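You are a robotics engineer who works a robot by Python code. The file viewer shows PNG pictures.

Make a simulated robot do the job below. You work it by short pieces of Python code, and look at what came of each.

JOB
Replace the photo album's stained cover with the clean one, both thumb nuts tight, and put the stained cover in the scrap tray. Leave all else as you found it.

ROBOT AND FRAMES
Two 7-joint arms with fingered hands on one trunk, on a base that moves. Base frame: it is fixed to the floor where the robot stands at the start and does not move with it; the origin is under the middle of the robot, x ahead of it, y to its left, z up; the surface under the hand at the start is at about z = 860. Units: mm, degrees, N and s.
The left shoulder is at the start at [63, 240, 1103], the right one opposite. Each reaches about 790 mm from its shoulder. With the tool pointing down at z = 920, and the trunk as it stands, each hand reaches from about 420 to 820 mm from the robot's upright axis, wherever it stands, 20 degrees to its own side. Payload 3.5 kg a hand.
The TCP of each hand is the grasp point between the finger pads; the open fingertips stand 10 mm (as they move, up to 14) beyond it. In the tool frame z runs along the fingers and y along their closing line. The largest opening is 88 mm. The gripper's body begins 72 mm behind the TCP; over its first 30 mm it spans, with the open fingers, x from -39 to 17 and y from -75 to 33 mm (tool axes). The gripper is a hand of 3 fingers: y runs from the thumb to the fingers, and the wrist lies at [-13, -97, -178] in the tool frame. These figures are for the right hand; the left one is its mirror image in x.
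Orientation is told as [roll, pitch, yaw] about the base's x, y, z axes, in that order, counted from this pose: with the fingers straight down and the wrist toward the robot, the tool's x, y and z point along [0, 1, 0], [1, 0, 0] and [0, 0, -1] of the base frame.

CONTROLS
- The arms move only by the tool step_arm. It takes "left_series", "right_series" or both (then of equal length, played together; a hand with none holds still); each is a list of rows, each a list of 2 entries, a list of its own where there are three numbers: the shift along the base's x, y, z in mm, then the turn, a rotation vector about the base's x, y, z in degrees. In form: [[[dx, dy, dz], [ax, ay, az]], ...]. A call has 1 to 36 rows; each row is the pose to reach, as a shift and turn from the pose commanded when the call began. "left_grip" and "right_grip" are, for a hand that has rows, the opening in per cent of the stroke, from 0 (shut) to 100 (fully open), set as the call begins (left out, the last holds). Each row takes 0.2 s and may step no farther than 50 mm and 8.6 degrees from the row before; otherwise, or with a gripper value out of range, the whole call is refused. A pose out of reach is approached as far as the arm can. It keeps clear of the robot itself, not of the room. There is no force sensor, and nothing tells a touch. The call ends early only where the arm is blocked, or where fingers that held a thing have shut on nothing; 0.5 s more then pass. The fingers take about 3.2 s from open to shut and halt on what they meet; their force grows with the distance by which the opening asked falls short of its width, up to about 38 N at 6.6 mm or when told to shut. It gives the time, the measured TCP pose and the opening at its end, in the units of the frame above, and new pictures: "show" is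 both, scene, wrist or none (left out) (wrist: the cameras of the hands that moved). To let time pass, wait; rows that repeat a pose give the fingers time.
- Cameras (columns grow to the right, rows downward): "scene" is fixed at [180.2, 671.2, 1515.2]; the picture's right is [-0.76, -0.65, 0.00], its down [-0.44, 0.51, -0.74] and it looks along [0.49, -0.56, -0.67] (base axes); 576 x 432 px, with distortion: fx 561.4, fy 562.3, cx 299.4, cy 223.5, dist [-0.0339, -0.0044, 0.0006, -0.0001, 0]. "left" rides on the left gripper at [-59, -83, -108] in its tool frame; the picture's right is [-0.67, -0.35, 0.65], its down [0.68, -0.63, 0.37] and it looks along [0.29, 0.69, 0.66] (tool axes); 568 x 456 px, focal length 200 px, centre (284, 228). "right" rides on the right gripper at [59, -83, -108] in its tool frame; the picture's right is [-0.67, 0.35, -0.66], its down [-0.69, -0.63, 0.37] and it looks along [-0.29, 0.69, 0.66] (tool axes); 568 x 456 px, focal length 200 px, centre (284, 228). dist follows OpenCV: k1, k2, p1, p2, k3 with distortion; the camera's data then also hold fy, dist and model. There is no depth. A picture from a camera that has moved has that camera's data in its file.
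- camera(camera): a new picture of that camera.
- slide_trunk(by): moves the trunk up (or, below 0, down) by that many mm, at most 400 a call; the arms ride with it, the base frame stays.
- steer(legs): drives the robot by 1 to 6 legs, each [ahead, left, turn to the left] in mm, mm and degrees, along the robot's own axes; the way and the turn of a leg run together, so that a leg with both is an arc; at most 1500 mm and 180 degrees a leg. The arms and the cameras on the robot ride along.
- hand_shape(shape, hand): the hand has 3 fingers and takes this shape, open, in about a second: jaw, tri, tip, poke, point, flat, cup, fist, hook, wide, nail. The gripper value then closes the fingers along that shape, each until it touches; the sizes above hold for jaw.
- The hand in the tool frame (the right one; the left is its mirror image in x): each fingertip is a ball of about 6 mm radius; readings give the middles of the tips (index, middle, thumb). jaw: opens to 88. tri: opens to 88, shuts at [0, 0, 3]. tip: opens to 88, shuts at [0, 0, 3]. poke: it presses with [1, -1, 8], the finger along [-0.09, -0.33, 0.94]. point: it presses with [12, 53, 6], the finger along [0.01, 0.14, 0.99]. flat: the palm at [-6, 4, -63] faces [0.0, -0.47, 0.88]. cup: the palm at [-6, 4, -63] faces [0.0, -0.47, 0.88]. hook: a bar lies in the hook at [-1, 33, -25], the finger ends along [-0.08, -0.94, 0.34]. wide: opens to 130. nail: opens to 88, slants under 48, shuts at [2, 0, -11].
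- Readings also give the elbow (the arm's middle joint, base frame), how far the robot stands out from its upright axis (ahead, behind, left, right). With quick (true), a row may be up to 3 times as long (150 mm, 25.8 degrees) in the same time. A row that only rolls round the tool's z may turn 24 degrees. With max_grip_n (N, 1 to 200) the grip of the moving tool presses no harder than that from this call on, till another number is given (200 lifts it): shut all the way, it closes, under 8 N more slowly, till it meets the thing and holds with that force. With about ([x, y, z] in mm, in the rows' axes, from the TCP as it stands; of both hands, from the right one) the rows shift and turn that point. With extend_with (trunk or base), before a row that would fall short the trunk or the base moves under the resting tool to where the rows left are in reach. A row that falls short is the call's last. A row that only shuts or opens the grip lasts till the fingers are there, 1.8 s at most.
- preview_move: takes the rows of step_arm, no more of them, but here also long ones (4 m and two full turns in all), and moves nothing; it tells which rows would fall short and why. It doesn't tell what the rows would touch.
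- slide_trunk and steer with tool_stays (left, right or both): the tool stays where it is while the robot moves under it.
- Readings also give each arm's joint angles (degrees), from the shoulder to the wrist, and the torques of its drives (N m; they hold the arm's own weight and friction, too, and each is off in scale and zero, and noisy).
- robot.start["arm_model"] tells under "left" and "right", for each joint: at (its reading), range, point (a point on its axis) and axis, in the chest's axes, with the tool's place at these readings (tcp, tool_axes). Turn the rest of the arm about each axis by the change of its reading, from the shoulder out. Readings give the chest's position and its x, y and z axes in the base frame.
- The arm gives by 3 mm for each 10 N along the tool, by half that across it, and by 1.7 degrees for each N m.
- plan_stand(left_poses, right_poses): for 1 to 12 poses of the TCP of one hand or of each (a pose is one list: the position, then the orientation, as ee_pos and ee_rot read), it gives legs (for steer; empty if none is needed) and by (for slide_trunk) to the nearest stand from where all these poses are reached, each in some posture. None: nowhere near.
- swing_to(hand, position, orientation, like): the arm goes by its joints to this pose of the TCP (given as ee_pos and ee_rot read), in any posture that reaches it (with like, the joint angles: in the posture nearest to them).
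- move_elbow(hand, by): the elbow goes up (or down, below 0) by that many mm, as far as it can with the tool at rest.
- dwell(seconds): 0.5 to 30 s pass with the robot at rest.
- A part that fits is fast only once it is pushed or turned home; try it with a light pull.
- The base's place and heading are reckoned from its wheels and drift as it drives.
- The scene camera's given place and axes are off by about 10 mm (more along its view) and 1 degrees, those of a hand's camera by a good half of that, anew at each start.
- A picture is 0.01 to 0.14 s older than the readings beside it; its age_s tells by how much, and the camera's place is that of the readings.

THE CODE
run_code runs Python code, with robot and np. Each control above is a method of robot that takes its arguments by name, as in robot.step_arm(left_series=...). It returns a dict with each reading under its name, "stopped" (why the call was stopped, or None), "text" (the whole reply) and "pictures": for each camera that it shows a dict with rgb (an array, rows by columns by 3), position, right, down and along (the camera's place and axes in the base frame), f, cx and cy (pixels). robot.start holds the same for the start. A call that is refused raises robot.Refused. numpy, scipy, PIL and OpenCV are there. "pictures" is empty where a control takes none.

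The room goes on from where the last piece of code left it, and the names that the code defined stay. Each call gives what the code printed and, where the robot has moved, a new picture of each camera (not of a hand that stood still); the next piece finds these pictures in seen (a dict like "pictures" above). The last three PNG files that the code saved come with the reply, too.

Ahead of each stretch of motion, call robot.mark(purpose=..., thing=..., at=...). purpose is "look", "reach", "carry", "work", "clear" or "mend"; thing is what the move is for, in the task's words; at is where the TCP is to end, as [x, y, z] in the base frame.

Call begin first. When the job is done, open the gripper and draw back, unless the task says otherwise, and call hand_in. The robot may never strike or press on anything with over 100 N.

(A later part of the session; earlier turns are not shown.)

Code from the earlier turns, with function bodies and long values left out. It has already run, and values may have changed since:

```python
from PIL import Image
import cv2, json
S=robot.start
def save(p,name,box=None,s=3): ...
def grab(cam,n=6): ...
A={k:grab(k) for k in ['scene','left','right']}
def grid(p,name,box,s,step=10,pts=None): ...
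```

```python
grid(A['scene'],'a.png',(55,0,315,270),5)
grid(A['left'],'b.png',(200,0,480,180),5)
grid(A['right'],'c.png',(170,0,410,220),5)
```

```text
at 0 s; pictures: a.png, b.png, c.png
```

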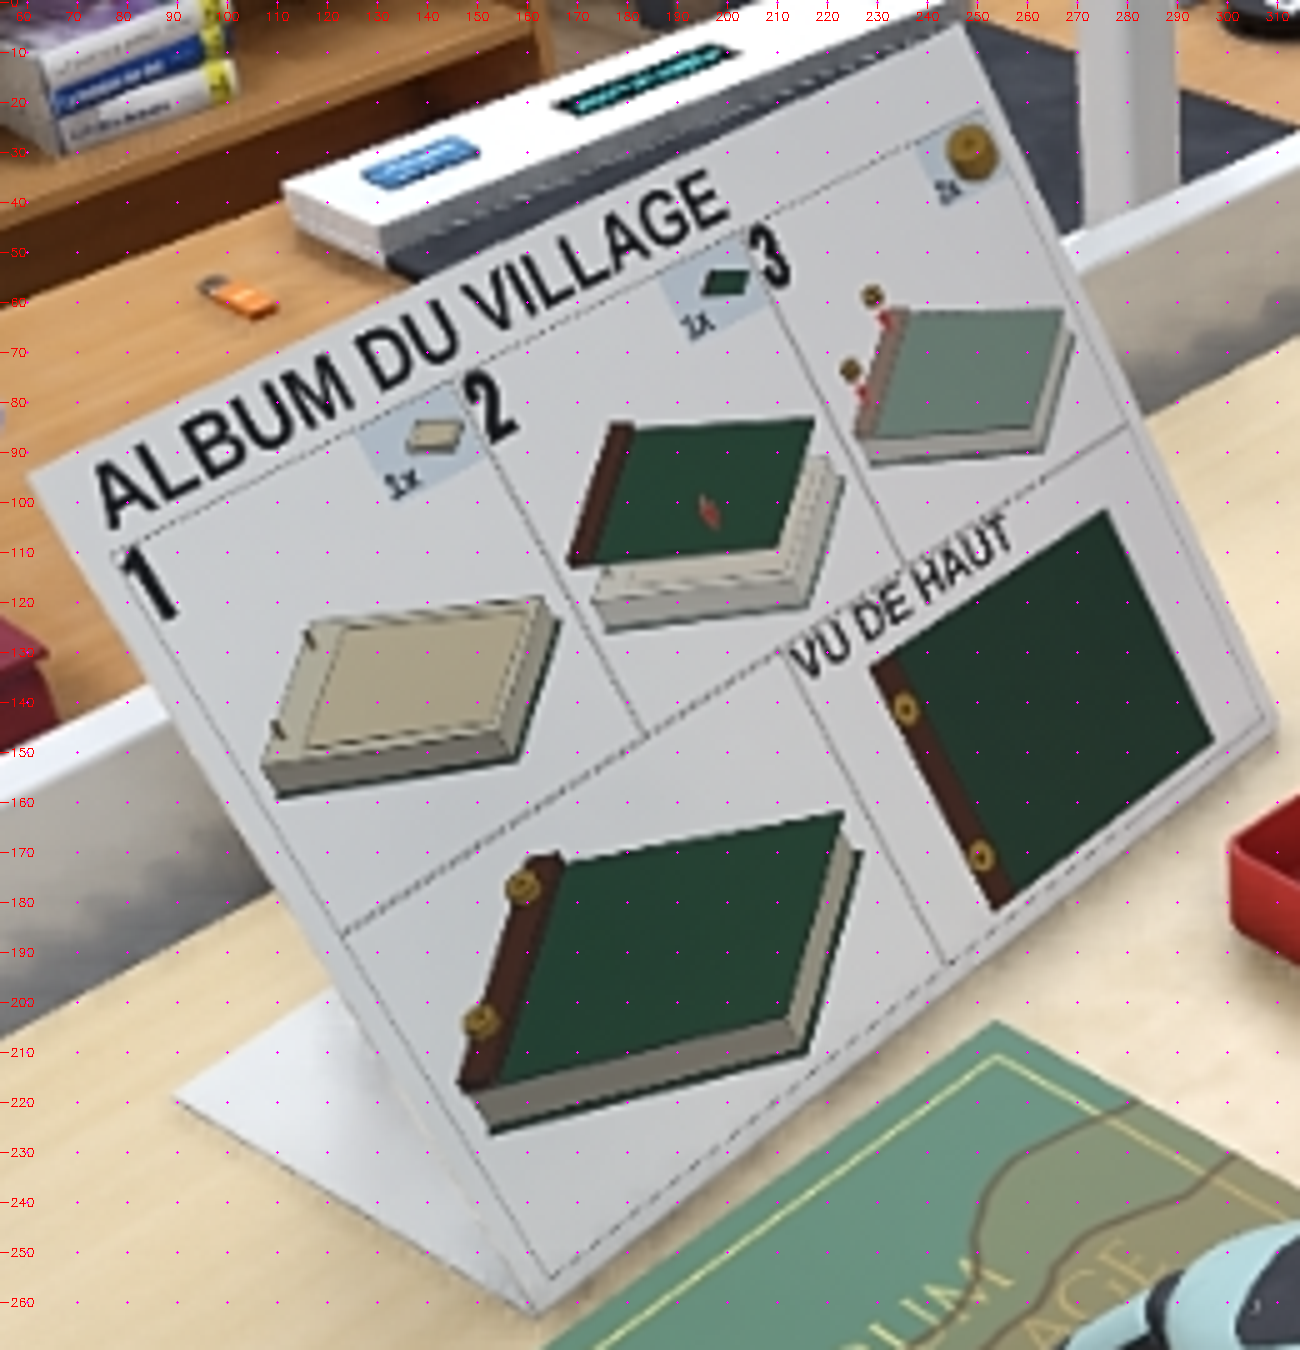

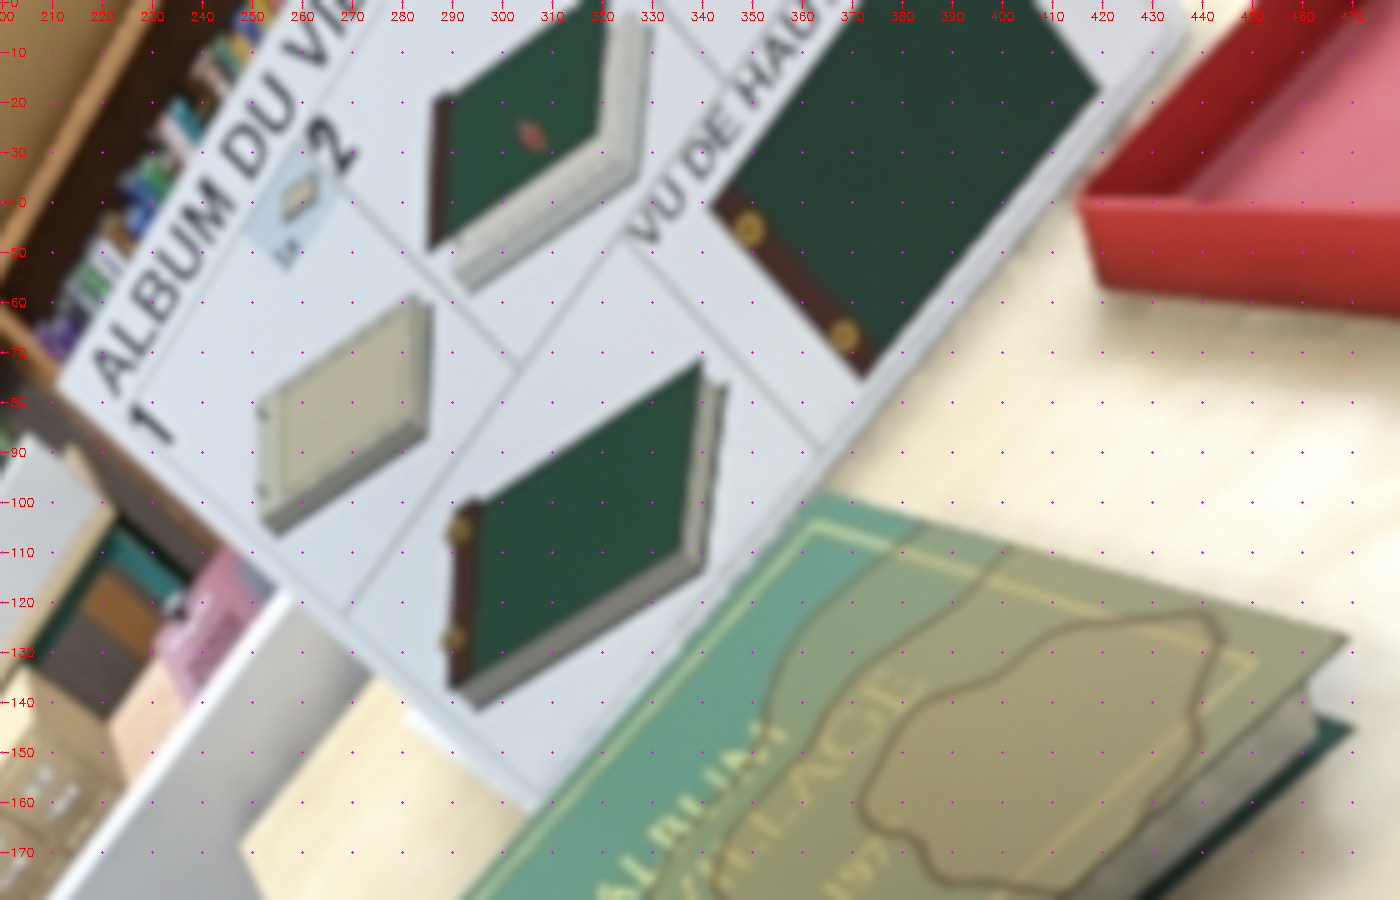

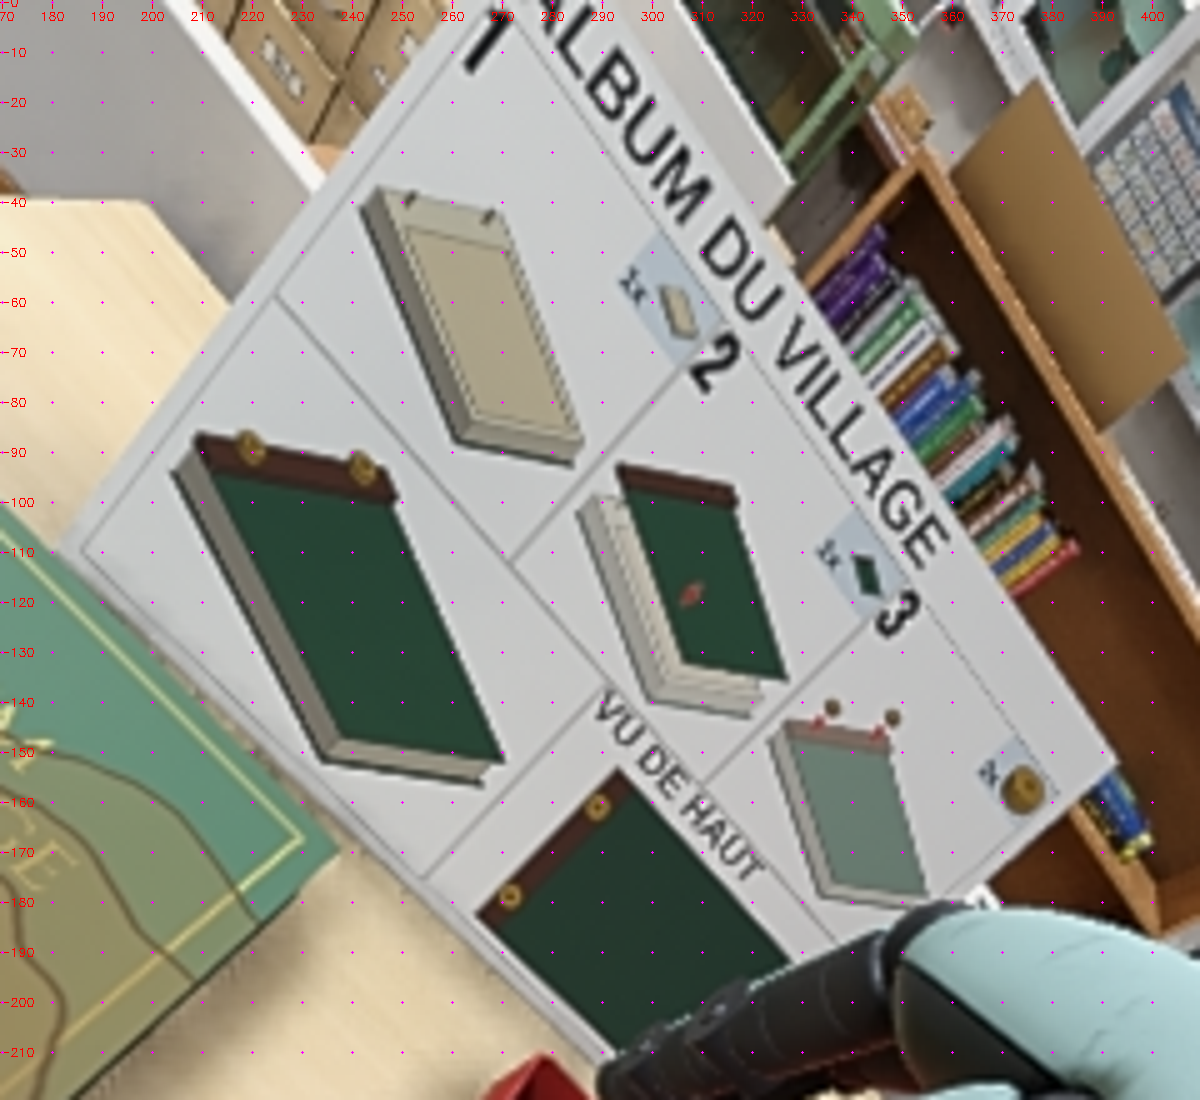

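```python
from scipy.spatial.transform import Rotation as Rot
from scipy.optimize import least_squares
np.set_printoptions(precision=2,suppress=True,linewidth=150)
R0=np.array([[0,1,0],[1,0,0],[0,0,-1.]]).T
def Rtool(rpy): return Rot.from_euler('xyz',rpy,degrees=True).as_matrix()@R0
def rpy_of(R): return Rot.from_matrix(R@R0.T).as_euler('xyz',degrees=True)
CAL={'scene':np.zeros(6),'left':np.zeros(6),'right':np.zeros(6)}
def campose(p,cal=None):
    if cal is None: cal=CAL[p['cam']]
    if '_R' not in p:
        R=np.array([p['right'],p['down'],p['along']]).T
        u,s,vt=np.linalg.svd(R); p['_R']=u@vt
    R=p['_R']
    return np.array(p['position'])+R@cal[:3], R@Rot.from_rotvec(np.radians(cal[3:6])).as_matrix()
def proj(p,X,cal=None):
    c,R=campose(p,cal); q=(np.atleast_2d(X)-c)@R
    x=q[:,0]/q[:,2]; y=q[:,1]/q[:,2]
    if 'dist' in p:
        k1,k2,p1,p2,k3=p['dist']; r2=x*x+y*y; d=1+k1*r2+k2*r2*r2+k3*r2**3
        x,y=x*d+2*p1*x*y+p2*(r2+2*x*x), y*d+p1*(r2+2*y*y)+2*p2*x*y
    out=np.c_[p['f']*x+p['cx']-0.5,p.get('fy',p['f'])*y+p['cy']-0.5]
    return out[0] if np.ndim(X)==1 else out
def ray(p,uv,cal=None):
    c,R=campose(p,cal)
    x=(uv[0]+0.5-p['cx'])/p['f']; y=(uv[1]+0.5-p['cy'])/p.get('fy',p['f'])
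    if 'dist' in p:
        x,y=cv2.undistortPoints(np.array([[[x,y]]],float),np.eye(3),np.array(p['dist'],float))[0,0]
    d=R@np.array([x,y,1]); return c,d/np.linalg.norm(d)
def onz(p,uv,z):
    c,d=ray(p,uv); return c+d*(z-c[2])/d[2]
def tri(obs):
    M=np.zeros((3,3)); b=np.zeros(3)
    for p,uv in obs:
        c,d=ray(p,uv); Q=np.eye(3)-np.outer(d,d); M+=Q; b+=Q@c
    return np.linalg.solve(M,b)
for k in A: A[k]['cam']=k
V={'s0':A['scene'],'l0':A['left'],'r0':A['right']}
OBS=[]
def add(v,box,s,d,sig=0.5):
    for n,(X,Y) in d.items(): OBS.append((v,n,np.array([box[0]+X/s-0.5,box[1]+Y/s-0.5]),sig))
add('s0',(95,190),5,dict(nutF=(180,594),nutN=(514,862),gFL=(215,535),gNL=(693,907),gFR=(797,106),cFR=(796,70),bFO=(54,582),bFI=(137,520),bNO=(604,1035),bNI=(688,958),botNL=(626,1140),s1r=(937,152),s2r=(1036,206),s1n=(932,746),s2n=(1083,604)))
add('r0',(0,0),5,dict(nutF=(445,139),gFL=(614,296),gFR=(1152,838),gNR=(797,1137),cFR=(1190,850),cNR=(797,1205),bFO=(535,146),bFI=(613,229),s1r=(1110,922),s2r=(1045,980),s1n=(118,688),s2n=(380,884),tabFL=(997,201)))
add('l0',(240,80),5,dict(nutF=(171,620),nutN=(285,821),gFL=(222,565),gNL=(419,846),gFR=(615,124),gNR=(1056,262),cFR=(619,89),cNR=(1153,237),s1r=(725,122),s2r=(815,147),s1n=(622,717),s2n=(795,568),botNL=(410,975),tabFL=(40,448),bFI=(182,566)),0.6)
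add('s0',(55,0),5,dict(p1=(906,709),p2=(981,856),p3=(709,512),p4=(843,812),p5=(647,738),p6=(342,934),p7=(947,965),p8=(972,152),p9=(873,296),p10=(851,370),p11=(434,436),p12=(1215,740),p13=(551,1280),p14=(726,283),pTL=(27,477),pTR=(960,22),p15=(522,887),p16=(481,1021)))
add('l0',(200,0),5,dict(p1=(749,229),p2=(844,335),p3=(532,135),p4=(702,359),p5=(521,369),p6=(342,614),p7=(823,452),p11=(299,198),p12=(1102,90),pTL=(55,387),p15=(460,530),p16=(454,638)),0.6)
add('r0',(170,0),5,dict(p1=(597,807),p2=(510,896),p3=(692,594),p4=(505,763),p5=(511,565),p6=(276,295),p7=(422,878),p8=(1021,789),p9=(893,717),p10=(833,707),p11=(678,311),p13=(82,551),p14=(867,574),pTR=(1119,763),p15=(363,467),p16=(250,447)))
add('s0',(290,30),4,dict(tFL=(45,555),tNR=(967,460),tFLb=(47,622)),1.0)
add('r0',(180,170),5,dict(tFL=(492,206),tNR=(843,1313)),1.0)
add('l0',(200,0),5,dict(tFL=(1078,200),tFLb=(1102,287)),1.0)
add('s0',(456,30),10,dict(hN=(751,747),nbNO=(910,857),nFR=(912,226)),0.6)
add('r0',(330,320),9,dict(hN=(522,886),nbNO=(486,1090),nFR=(905,652)),0.6)
FIX=[] # (view, point, uv, sigma)
def tipsW(r,h): return np.array(r[h+'_ee_pos'])+np.array(r[h+'_fingertips'])@Rtool(r[h+'_ee_rot']).T
for h,v in (('right','r0'),('left','l0')):
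    print(h,proj(V[v],tipsW(S,h)),proj(V['s0'],tipsW(S,h)))
grid(A['right'],'a.png',(220,190,340,360),7,pts=proj(V['r0'],tipsW(S,'right')))
grid(A['left'],'b.png',(230,190,360,380),7,pts=proj(V['l0'],tipsW(S,'left')))
grid(A['scene'],'c.png',(250,100,480,370),5,pts=np.r_[proj(V['s0'],tipsW(S,'left')),proj(V['s0'],tipsW(S,'right'))])
```

```text
right [[293.53 221.25]
 [302.7  232.08]
 [245.31 333.23]] [[395.02 126.85]
 [400.53 123.31]
 [461.69 152.41]]
left [[272.49 220.49]
 [262.87 230.46]
 [321.4  334.04]] [[283.21 290.36]
 [272.49 298.41]
 [359.95 346.76]]
at 0 s; pictures: a.png, b.png, c.png
```

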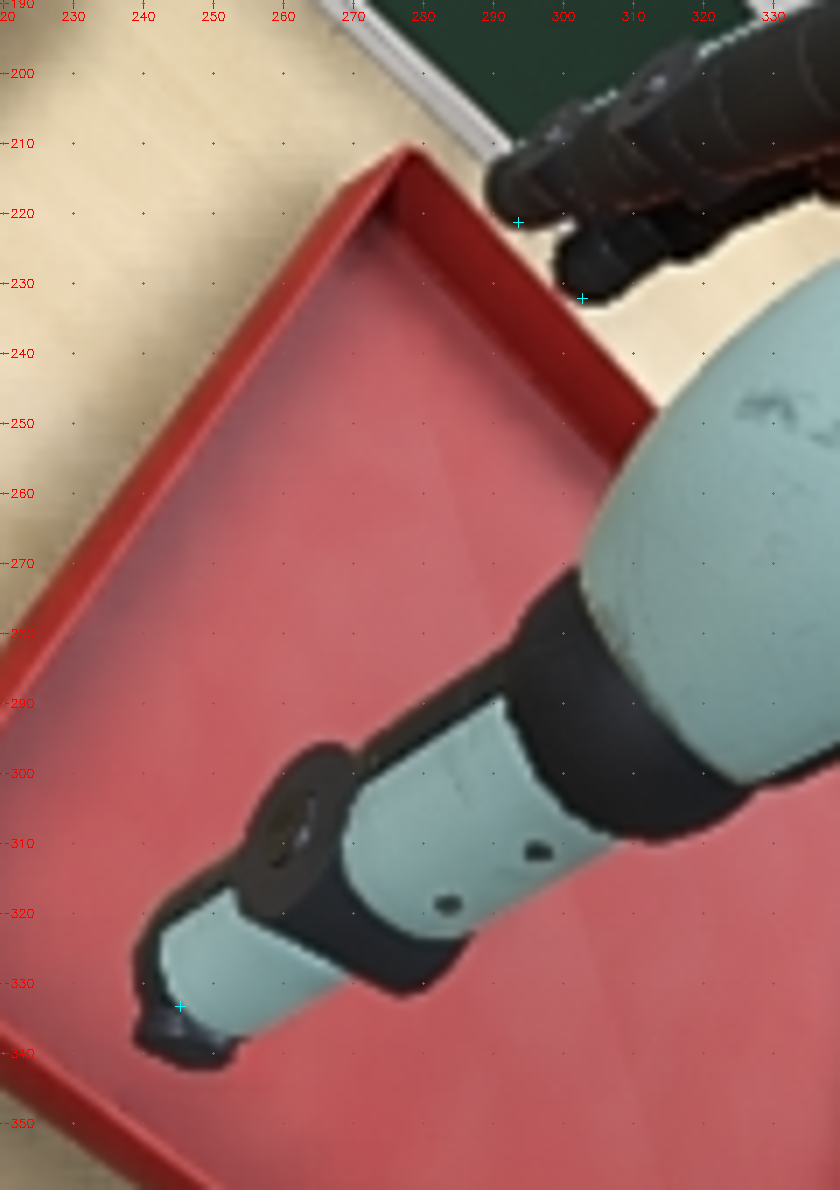

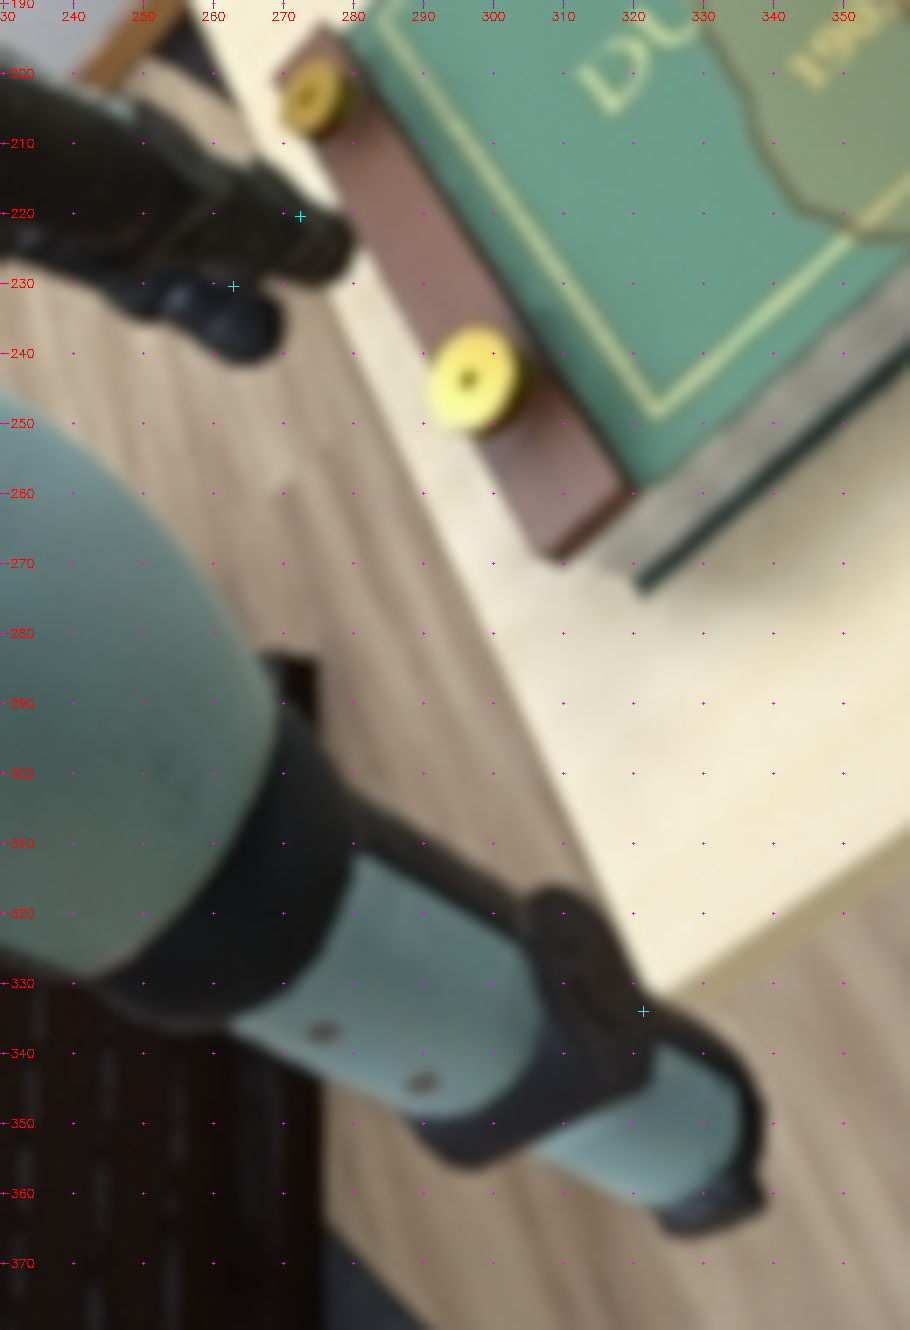

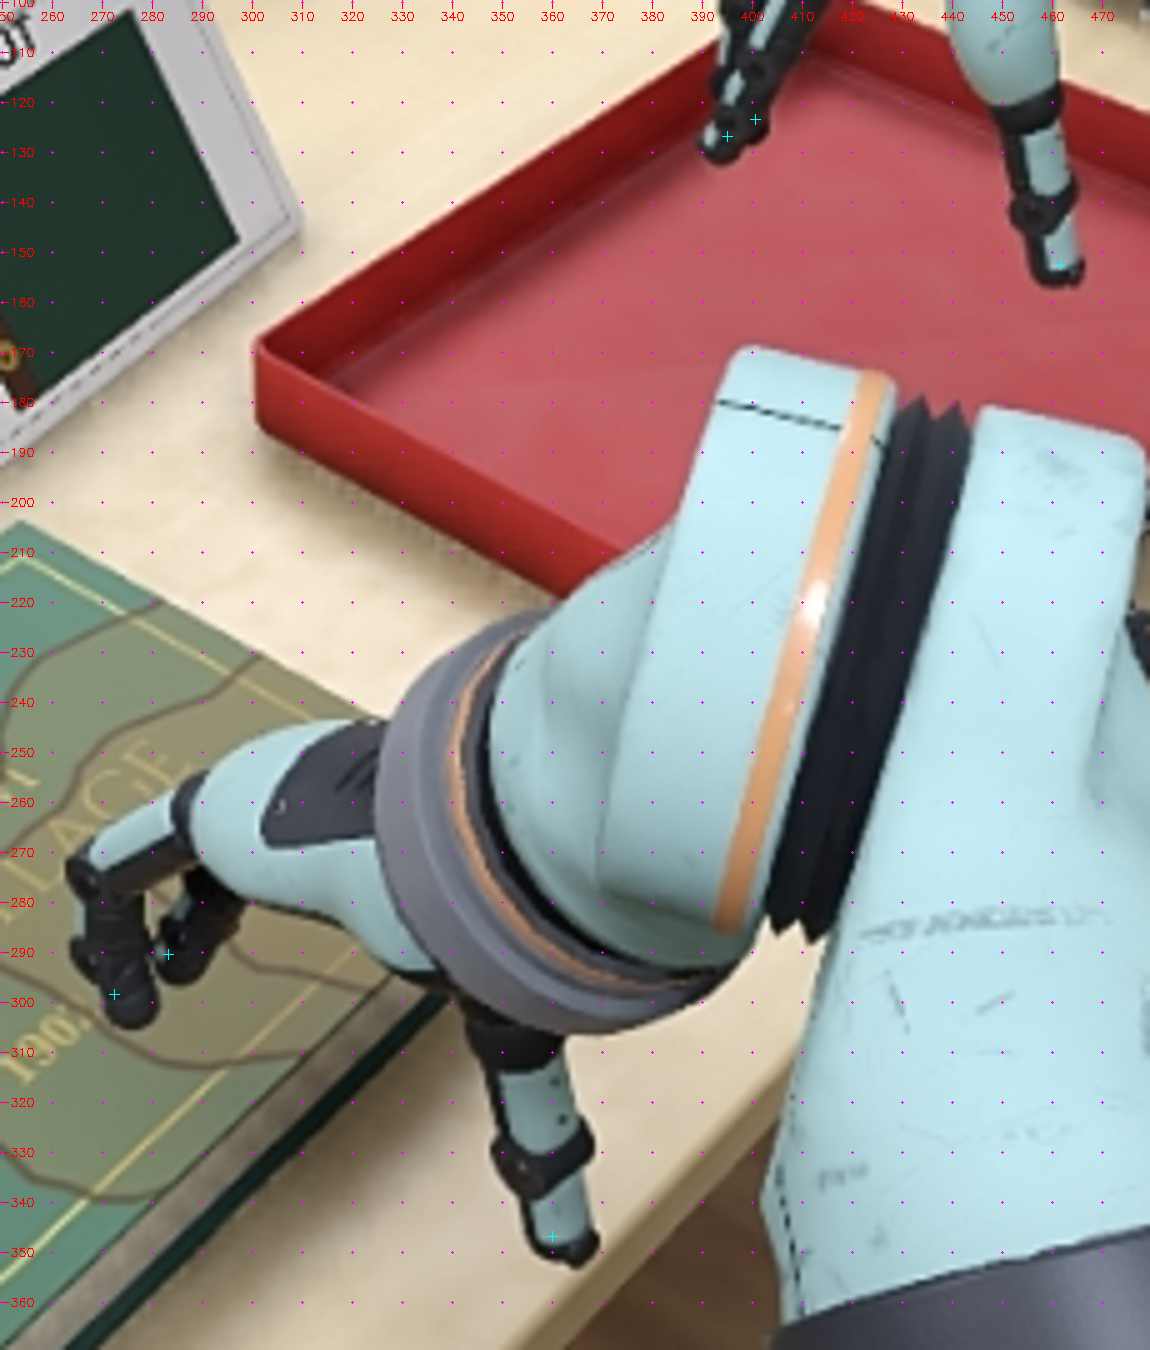

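```python
tr,tl=tipsW(S,'right'),tipsW(S,'left')
FIX=[('r0',tr[0],(294.5,216.3),1),('r0',tr[1],(304.3,227.5),1),('r0',tr[2],(247.5,333),2),
('l0',tl[0],(274.5,224.3),1),('l0',tl[1],(264.3,236),1),('l0',tl[2],(329,356.5),2),
('s0',tl[0],(285.5,291.5),1),('s0',tl[1],(275.7,300),1),('s0',tl[2],(362.5,347.5),1.5),
('s0',tr[0],(393.7,128.5),1),('s0',tr[1],(399.5,124.5),1),('s0',tr[2],(461.5,152.7),1.5)]
LEVEL=[['gFL','gNL','gFR','gNR','cFR','cNR','s1r','s2r','s1n','s2n'],['nutF','nutN'],['bFO','bFI','bNO','bNI'],['botNL','tabFL','tFLb'],['tFL','tNR'],['hN','nbNO']]
PT={}
EXTRA=[]
def BA(verbose=True):
    names=sorted({o[1] for o in OBS}); ix={n:i for i,n in enumerate(names)}
    X0=[]
    for n in names:
        ob=[(V[o[0]],o[2]) for o in OBS if o[1]==n]
        X0.append(PT[n] if n in PT else (tri(ob) if len(ob)>1 else onz(ob[0][0],ob[0][1],900)))
    cams=['scene','left','right']
    x0=np.r_[np.concatenate([CAL[c] for c in cams]),np.ravel(X0)]
    byv={}
    for o in OBS: byv.setdefault(o[0],[]).append(o)
    pri=np.r_[8,8,14,.8,.8,.8, 6,6,8,.5,.5,.5, 6,6,8,.5,.5,.5]
    def res(x,lab=None):
        cal={c:x[6*i:6*i+6] for i,c in enumerate(cams)}; X=x[18:].reshape(-1,3); r=[x[:18]/pri]
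        for v,os in byv.items():
            e=(proj(V[v],X[[ix[o[1]] for o in os]],cal[V[v]['cam']])-np.array([o[2] for o in os]))
            if lab is not None: lab+= [(v,o[1],ee) for o,ee in zip(os,e)]
            r.append((e/np.array([o[3] for o in os])[:,None]).ravel())
        for v,P,uv,s in FIX:
            e=proj(V[v],P,cal[V[v]['cam']])-uv; r.append(e/s)
            if lab is not None: lab.append((v,'fix',e))
        for L in LEVEL:
            z=X[[ix[n] for n in L if n in ix],2]; r.append((z-z.mean())/0.3)
        for f in EXTRA: r.append(np.atleast_1d(f(lambda n:X[ix[n]])))
        return np.concatenate(r)
    s=least_squares(res,x0,loss='soft_l1',f_scale=1.5)
    cov=np.linalg.pinv(s.jac.T@s.jac); sd=np.sqrt(np.diag(cov))
    for i,c in enumerate(cams): CAL[c]=s.x[6*i:6*i+6]; print(c,CAL[c],sd[6*i:6*i+6])
    for n in names:
        PT[n]=s.x[18+3*ix[n]:21+3*ix[n]]
        if verbose is True or (verbose and n in verbose): print(n,PT[n],sd[18+3*ix[n]:21+3*ix[n]])
    lab=[]; res(s.x,lab)
    print('rms',np.sqrt(np.mean([e@e for _,_,e in lab])),'big:',[(v,n,np.round(e,1).tolist()) for v,n,e in lab if np.linalg.norm(e)>1.2])
BA()
```

```text
scene [ 0.87  0.26 -6.44  0.23 -0.25  0.76] [2.55 2.5  3.16 0.2  0.23 0.17]
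left [-1.27 -4.85 11.42 -0.13 -0.22  0.14] [0.85 0.91 1.22 0.21 0.23 0.14]
right [-1.69  1.08  0.13 -0.84  0.19  0.39] [0.88 0.93 1.41 0.21 0.21 0.16]
bFI [721.32 441.77 909.1 ] [2.59 1.59 1.95]
bFO [721.17 470.85 909.13] [2.63 1.73 1.96]
bNI [497.01 439.75 909.11] [1.35 1.34 1.98]
bNO [497.29 468.07 909.11] [1.36 1.4  1.98]
botNL [497.95 468.16 858.81] [1.85 1.54 3.1 ]
cFR [723.85 166.93 899.2 ] [2.61 1.34 1.75]
cNR [499.04 165.8  899.19] [1.43 1.   1.75]
gFL [708.01 427.   899.27] [2.56 1.56 1.75]
gFR [710.58 180.38 899.2 ] [2.51 1.25 1.75]
gNL [512.02 424.96 899.25] [1.43 1.18 1.75]
gNR [514.06 179.26 899.21] [1.48 0.96 1.75]
hN [ 492.62 -445.35  904.83] [ 5.47 19.68 10.73]
nFR [ 645.98 -986.55  787.98] [ 30.33 106.85  45.2 ]
nbNO [ 449.57 -425.85  904.82] [ 4.39 19.29 10.72]
nutF [676.96 455.81 924.22] [2.28 1.52 1.79]
nutN [542.01 454.64 924.27] [1.53 1.29 1.81]
p1 [832.17  97.87 945.27] [3.86 1.92 2.52]
p10 [ 892.96   54.32 1043.71] [4.15 2.19 2.26]
p11 [ 904.48  223.32 1084.29] [3.59 1.46 1.82]
p12 [800.19 -36.98 874.7 ] [6.37 5.61 5.27]
p13 [770.19 331.56 870.06] [3.08 1.5  2.43]
p14 [ 913.34   89.76 1084.42] [4.   1.97 2.05]
p15 [831.68 271.95 966.13] [3.3  1.39 2.07]
p16 [814.21 308.32 941.57] [3.21 1.4  2.11]
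p2 [800.98  95.57 891.89] [3.89 2.01 2.91]
p3 [ 878.24  138.47 1028.32] [3.75 1.67 2.04]
p4 [819.95 144.03 929.68] [3.65 1.68 2.5 ]
p5 [846.06 203.29 982.77] [3.51 1.47 2.1 ]
p6 [836.61 335.75 983.12] [3.21 1.41 1.93]
p7 [784.76 132.52 870.43] [3.63 1.77 2.89]
p8 [ 924.04  -43.97 1084.32] [4.7  2.97 2.37]
p9 [ 904.21   30.25 1060.01] [4.28 2.36 2.25]
pTL [ 915.25  352.72 1122.18] [4.34 1.7  2.18]
pTR [ 950.52  -68.41 1121.08] [4.79 3.11 2.29]
s1n [498.77 346.61 898.98] [1.41 0.98 1.74]
s1r [659.05 167.13 899.17] [2.21 1.2  1.75]
s2n [498.1  284.47 899.34] [1.36 0.91 1.74]
s2r [616.17 166.69 899.19] [1.94 1.11 1.75]
tFL [727.07  37.67 898.04] [4.87 3.59 4.26]
tFLb [728.16  35.7  858.79] [4.08 3.27 3.12]
tNR [ 430.55 -311.99  898.06] [2.58 6.83 4.28]
tabFL [1038.97  503.71  858.77] [8.06 4.08 3.12]
rms 2.147089307998549 big: [('s0', 'nFR', [-0.8, -1.1]), ('r0', 'nFR', [-1.7, 21.7]), ('l0', 's2n', [-1.8, 0.1]), ('r0', 'fix', [1.0, -4.9]), ('l0', 'fix', [0.3, -1.2])]
at 0 s; pictures: none, as the robot has not moved
```

```python
OBS=[o for o in OBS if o[1]!='nFR']; PT.pop('nFR')
BA(['nutF','nutN','hN','nbNO','tFL','tNR'])
def ortho(p,z,xr,yr,s,name=None,step=50,pts=None):
    xs=np.arange(xr[1],xr[0],-1/s); ys=np.arange(yr[1],yr[0],-1/s)
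    XX,YY=np.meshgrid(xs,ys,indexing='ij'); P=np.c_[XX.ravel(),YY.ravel(),np.full(XX.size,z)]
    uv=proj(p,P); c,R=campose(p); bad=((P-c)@R[:,2])<20; uv[bad]=-10
    im=cv2.remap(np.asarray(p['rgb']).astype(np.uint8),uv[:,0].reshape(XX.shape).astype(np.float32),uv[:,1].reshape(XX.shape).astype(np.float32),cv2.INTER_CUBIC)
    if step:
        for x in np.arange(np.ceil(xr[0]/step)*step,xr[1],step):
            Y=int(round((xr[1]-x)*s)); cv2.putText(im,str(int(x)),(2,Y+4),0,0.4,(255,0,0),1)
            for y in np.arange(np.ceil(yr[0]/step)*step,yr[1],step):
                cv2.circle(im,(int(round((yr[1]-y)*s)),Y),1,(0,0,255),-1)
        for y in np.arange(np.ceil(yr[0]/step)*step,yr[1],step):
            cv2.putText(im,str(int(y)),(int((yr[1]-y)*s)-12,12),0,0.4,(255,0,0),1)
    if pts is not None:
        for q in pts: cv2.drawMarker(im,(int(round((yr[1]-q[1])*s)),int(round((xr[1]-q[0])*s))),(0,255,255),cv2.MARKER_CROSS,13,1)
    if name: Image.fromarray(im).save(name)
    return im
ortho(V['s0'],859,(250,1100),(-900,600),1,'a.png')
ortho(V['r0'],859,(250,1100),(-900,600),1,'b.png')
ortho(V['l0'],859,(250,1100),(-900,600),1,'c.png')
for z in (100,200,300): print(z,[onz(V['r0'],uv,z) for uv in [(20,383),(50,389),(100,405),(126,428),(122,450)]])
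```

```text
scene [-0.9  -1.02 -6.15  0.11 -0.09  0.68] [2.49 2.49 3.14 0.2  0.23 0.17]
left [-1.5  -5.19 11.03 -0.24 -0.14  0.13] [0.84 0.91 1.25 0.21 0.23 0.14]
right [-1.45  1.35  0.56 -0.76  0.1   0.23] [0.86 0.92 1.38 0.21 0.2  0.16]
hN [ 499.76 -474.29  889.49] [ 5.74 20.94 11.36]
nbNO [ 455.04 -454.35  889.49] [ 4.6  20.54 11.35]
nutF [675.66 455.77 924.1 ] [2.24 1.51 1.77]
nutN [541.44 454.54 924.15] [1.51 1.28 1.79]
tFL [726.13  37.99 897.74] [4.69 3.43 4.11]
tNR [ 431.13 -312.81  897.74] [2.48 6.56 4.12]
rms 0.6454768528533439 big: [('l0', 's2n', [-1.7, 0.1]), ('r0', 'fix', [0.5, -4.8]), ('l0', 'fix', [0.2, -1.7])]
100 [array([214.67, 181.25, 100.  ]), array([227.37, 105.12, 100.  ]), array([239.1 , -53.53, 100.  ]), array([ 214.48, -178.01,  100.  ]), array([ 166.08, -209.94,  100.  ])]
200 [array([229.29, 177.82, 200.  ]), array([240.85, 108.55, 200.  ]), array([251.53, -35.78, 200.  ]), array([ 229.13, -149.04,  200.  ]), array([ 185.1 , -178.08,  200.  ])]
300 [array([243.92, 174.39, 300.  ]), array([254.34, 111.99, 300.  ]), array([263.95, -18.03, 300.  ]), array([ 243.77, -120.06,  300.  ]), array([ 204.11, -146.23,  300.  ])]
at 0 s; pictures: a.png, b.png, c.png
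```

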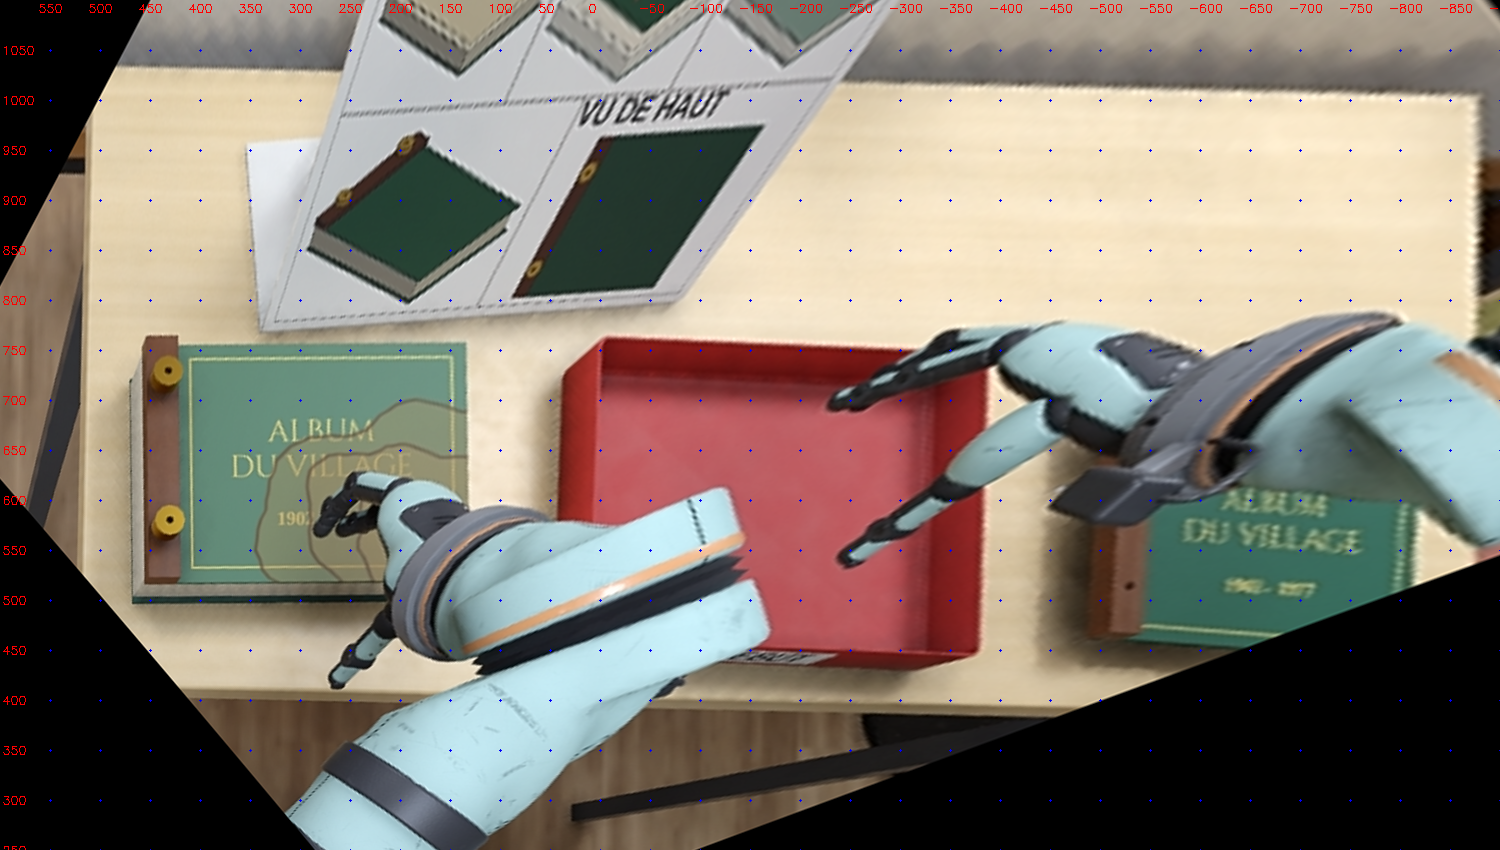

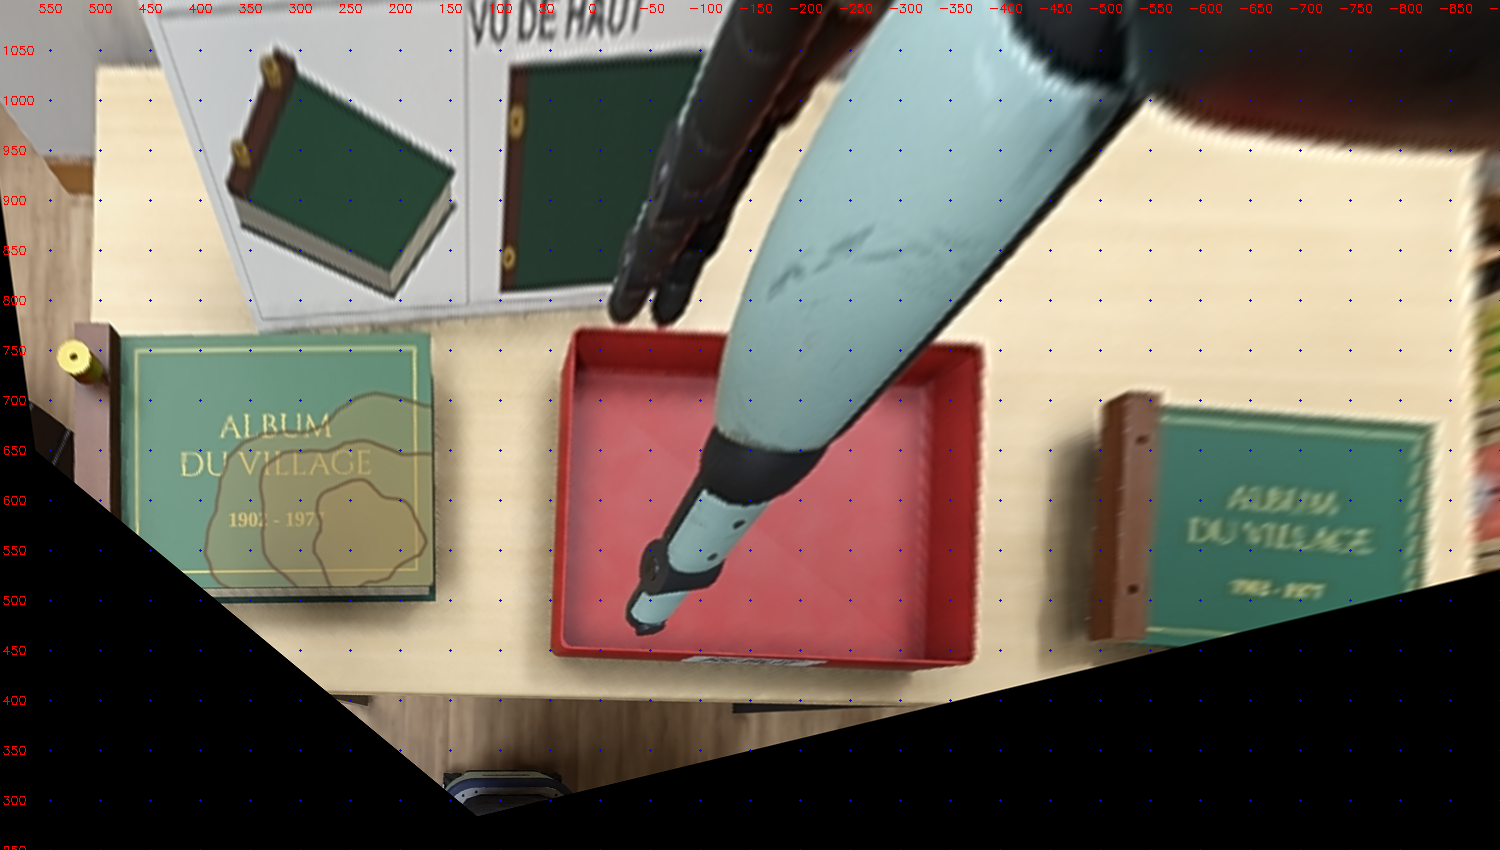

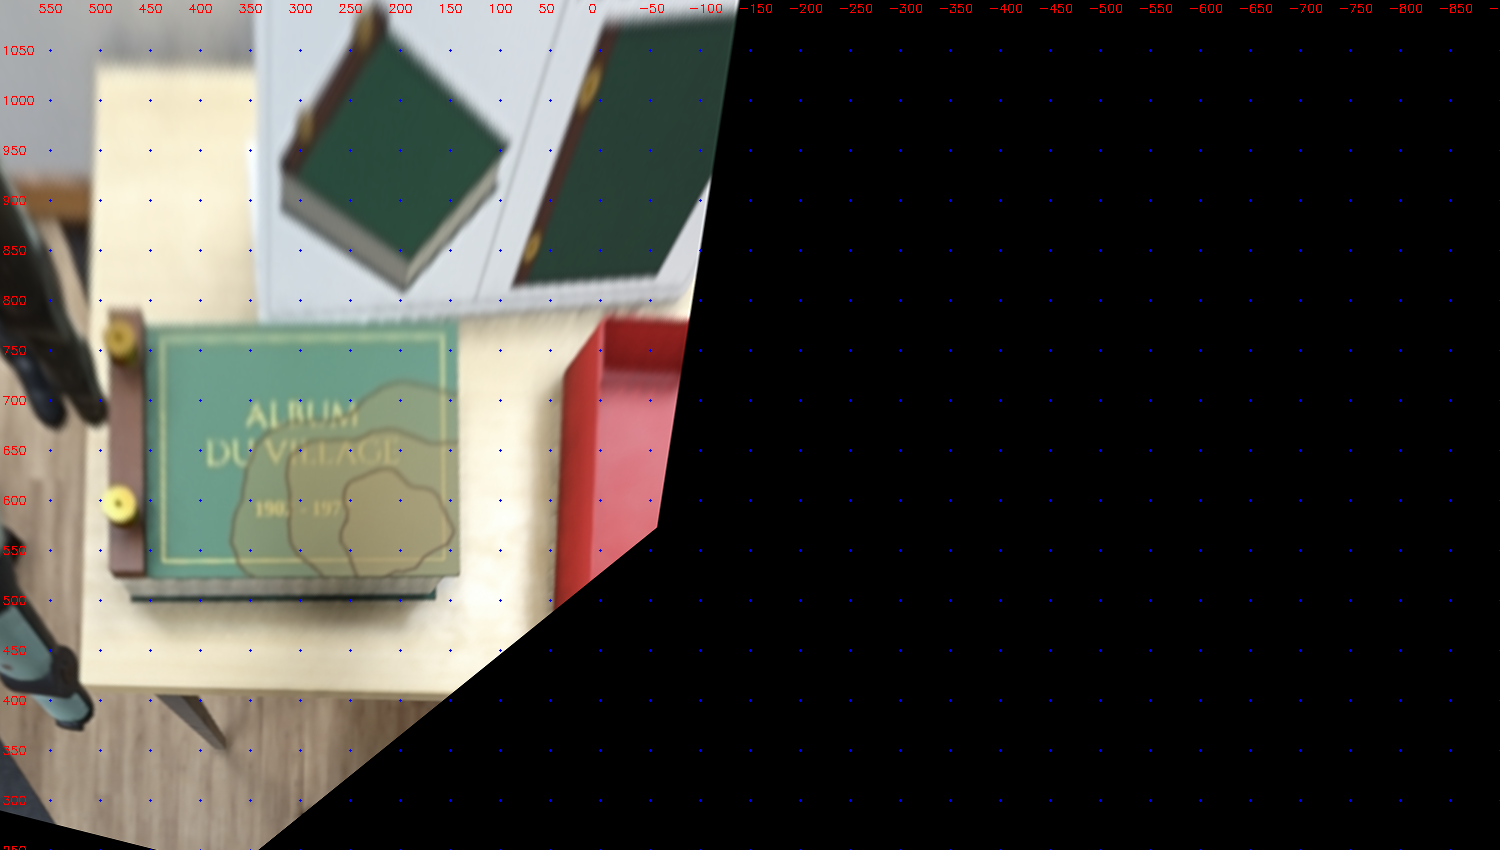

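```python
AM=S['arm_model']
def rv(a,t):
    K=np.array([[0,-a[2],a[1]],[a[2],0,-a[0]],[-a[1],a[0],0]]); return np.eye(3)+np.sin(t)*K+(1-np.cos(t))*K@K
MM={h:dict(at=np.array(AM[h]['at']),rg=np.array(AM[h]['range']),pt=np.array(AM[h]['point']),ax=np.array(AM[h]['axis'])/np.linalg.norm(AM[h]['axis'],axis=1)[:,None],tcp=np.array(AM[h]['tcp']),R=np.array(AM[h]['tool_axes']).T) for h in AM}
def fk(h,q):
    m=MM[h]; R=np.eye(3); t=np.zeros(3); ps=[];axs=[]
    for i in range(7):
        ps.append(R@m['pt'][i]+t); axs.append(R@m['ax'][i])
        Ri=rv(m['ax'][i],np.radians(q[i]-m['at'][i])); t=t+R@(m['pt'][i]-Ri@m['pt'][i]); R=R@Ri
    return R@m['tcp']+t,R@m['R'],np.array(ps),np.array(axs)
def ik(h,q,p,R,it=60,marg=4):
    q=np.array(q,float); m=MM[h]; lo,hi=m['rg'][:,0]+marg,m['rg'][:,1]-marg; mid=(lo+hi)/2; hw=(hi-lo)/2
    for k in range(it):
        pp,RR,ps,axs=fk(h,q); e=np.r_[(p-pp)/200,Rot.from_matrix(R@RR.T).as_rotvec()]
        if np.linalg.norm(e)<2e-3 and k>6: break
        J=np.r_[np.cross(axs,pp-ps).T/200,axs.T]
        w=1/(1+30*(np.abs(q-mid)/hw)**12); Jp=(w[:,None]*J.T)@np.linalg.inv(J@(w[:,None]*J.T)+1e-3*np.eye(6))
        dq=Jp@e
        if k<6: dq+=(np.eye(7)-np.linalg.pinv(J)@J)@(-0.15*((q-mid)/hw)**5)
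        n=np.abs(dq).max(); dq*=min(1,0.3/max(n,1e-9)); q=np.clip(q+np.degrees(dq),lo,hi)
    return q,np.linalg.norm(e)
CH0=np.array(S['chest position']); CR0=np.array(S['chest axes']).T
def tochest(p,R,base=(0,0,0),dz=0):
    Rb=rv([0,0,1],np.radians(base[2])); c=Rb@CH0+[base[0],base[1],dz]; C=Rb@CR0
    return C.T@(np.array(p)-c),C.T@R
def yawrange(h,p,base,dz=0,q0=None,y0=0):
    q0,e=ik(h,MM[h]['at'] if q0 is None else q0,*tochest(p,Rtool([0,0,y0]),base,dz),it=200)
    if e>0.01: return None
    out=[]
    for sg in (-1,1):
        q=q0.copy(); y=y0
        while abs(y)<300:
            q2,e=ik(h,q,*tochest(p,Rtool([0,0,y+sg*10]),base,dz))
            if e>0.01 or np.abs(q2-q).max()>40: break
            q=q2;y+=sg*10
        out.append(y)
    return out,np.round(q0)
for base in [(0,0,0),(100,0,0),(100,150,0),(100,300,0),(100,400,0),(50,250,0)]:
    for dz in (0,120,240):
        print(base,dz,[yawrange('left',p,base,dz) for p in ([542,455,920],[676,456,920])])
```

```text
(0, 0, 0) 0 [([-100, 110], array([ 32.,  85., -17.,  97.,  92., -69.,  40.])), None]
(0, 0, 0) 120 [([-100, 150], array([ 24.,  68., -14.,  91.,  75., -63.,  34.])), ([-20, 80], array([ 57.,  52., -28.,  48.,  79., -60.,  12.]))]
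(0, 0, 0) 240 [([-70, 130], array([ 23.,  52., -15.,  76.,  64., -51.,  19.])), None]
(100, 0, 0) 0 [([-90, 80], array([ -2.,  75.,  22., 116.,  92., -83.,  44.])), ([-90, 120], array([ 42.,  79., -22.,  89.,  91., -72.,  37.]))]
(100, 0, 0) 120 [([-260, 180], array([ -1.,  58.,  12., 111.,  73., -75.,  33.])), ([-70, 140], array([ 33.,  66., -20.,  83.,  77., -62.,  30.]))]
(100, 0, 0) 240 [([-240, 180], array([  1.,  44.,   5.,  96.,  60., -60.,  18.])), ([-50, 110], array([ 31.,  51., -20.,  66.,  67., -49.,  16.]))]
(100, 150, 0) 0 [([-120, 50], array([ 31.,  89., -19., 135.,  81., -82.,  84.])), ([-30, 10], array([-58., 143.,  52.,  96.,  89., -38.,  69.]))]
(100, 150, 0) 120 [([-290, 50], array([ 19.,  72., -25., 128.,  56., -77.,  78.])), ([-130, 140], array([ 42.,  59., -34.,  99.,  63., -75.,  62.]))]
(100, 150, 0) 240 [([-290, 140], array([ 10.,  52., -26., 112.,  37., -65.,  63.])), ([-90, 120], array([ 36.,  48., -37.,  84.,  47., -58.,  54.]))]
(100, 300, 0) 0 [None, None]
(100, 300, 0) 120 [None, None]
(100, 300, 0) 240 [([-300, 100], array([ 34.,  45., -57., 114.,  32., -86.,  97.])), ([-110, 100], array([ 47.,  36., -51.,  85.,  39., -71.,  78.]))]
(100, 400, 0) 0 [None, None]
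(100, 400, 0) 120 [None, None]
(100, 400, 0) 240 [None, None]
(50, 250, 0) 0 [([-70, 0], array([-61., 143.,  65., 120.,  76., -60., 104.])), None]
(50, 250, 0) 120 [None, None]
(50, 250, 0) 240 [([-280, 120], array([ 34.,  48., -50., 105.,  36., -75.,  84.])), ([-70, 80], array([ 50.,  35., -46.,  71.,  43., -61.,  63.]))]
at 0 s; pictures: none, as the robot has not moved
```

```python
poses=[[676,456,920,0,0,y] for y in (-90,-45,0,45,100)]+[[542,455,920,0,0,y] for y in (-90,0,100)]+[[609,455,908,0,0,-90],[455,400,870,0,0,60]]
print(robot.plan_stand(left_poses=poses)['text'])
a=ortho(V['s0'],924.1,(490,730),(415,495),5,step=10)
b=ortho(V['r0'],924.1,(490,730),(415,495),5,step=10)
c=ortho(V['l0'],924.1,(490,730),(415,495),5,step=10)
Image.fromarray(np.hstack([a,b,c])).save('a.png')
for base in [(80,60,0),(80,120,0),(100,100,0)]:
    for dz in (100,150):
        print(base,dz,[yawrange('left',p,base,dz,q0=[20,60,-15,100,70,-70,45]) for p in ([542,455,920],[676,456,920],[455,400,870])])
```

```text
legs: [[150.0, 225.0, 0.0], [0.0, 0.0, -15.0]]
by: 100.0
(80, 60, 0) 100 [([-270, 70], array([  7.,  71.,  -5., 117.,  69., -70.,  54.])), ([-90, 140], array([ 37.,  58., -18.,  87.,  71., -74.,  41.])), ([-300, 120], array([ -8.,  65.,  -7., 133.,  49., -71.,  66.]))]
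(80, 60, 0) 150 [([-260, 180], array([  7.,  65.,  -9., 113.,  61., -65.,  50.])), ([-80, 130], array([ 35.,  54., -19.,  83.,  65., -67.,  36.])), ([-300, 140], array([ -7.,  58., -12., 126.,  41., -66.,  60.]))]
(80, 120, 0) 100 [([-280, 60], array([ 15.,  66., -12., 123.,  64., -81.,  66.])), ([-100, 140], array([ 40.,  54., -22.,  93.,  66., -80.,  52.])), ([-300, 100], array([  2.,  57., -17., 138.,  46., -86.,  76.]))]
(80, 120, 0) 150 [([-270, 170], array([ 13.,  60., -15., 119.,  56., -75.,  62.])), ([-90, 130], array([ 37.,  50., -23.,  88.,  59., -73.,  48.])), ([-300, 120], array([ -1.,  52., -20., 130.,  36., -78.,  69.]))]
(100, 100, 0) 100 [([-280, 60], array([  8.,  70.,  -7., 125.,  65., -76.,  64.])), ([-110, 140], array([ 35.,  58., -19.,  97.,  68., -78.,  51.])), ([-300, 0], array([ -6.,  60., -12., 139.,  45., -80.,  73.]))]
(100, 100, 0) 150 [([-270, 180], array([  6.,  63., -11., 121.,  56., -71.,  59.])), ([-100, 140], array([ 33.,  53., -20.,  92.,  61., -72.,  47.])), ([-300, 120], array([ -7.,  54., -16., 132.,  36., -73.,  67.]))]
at 0 s; pictures: scene, a.png
```

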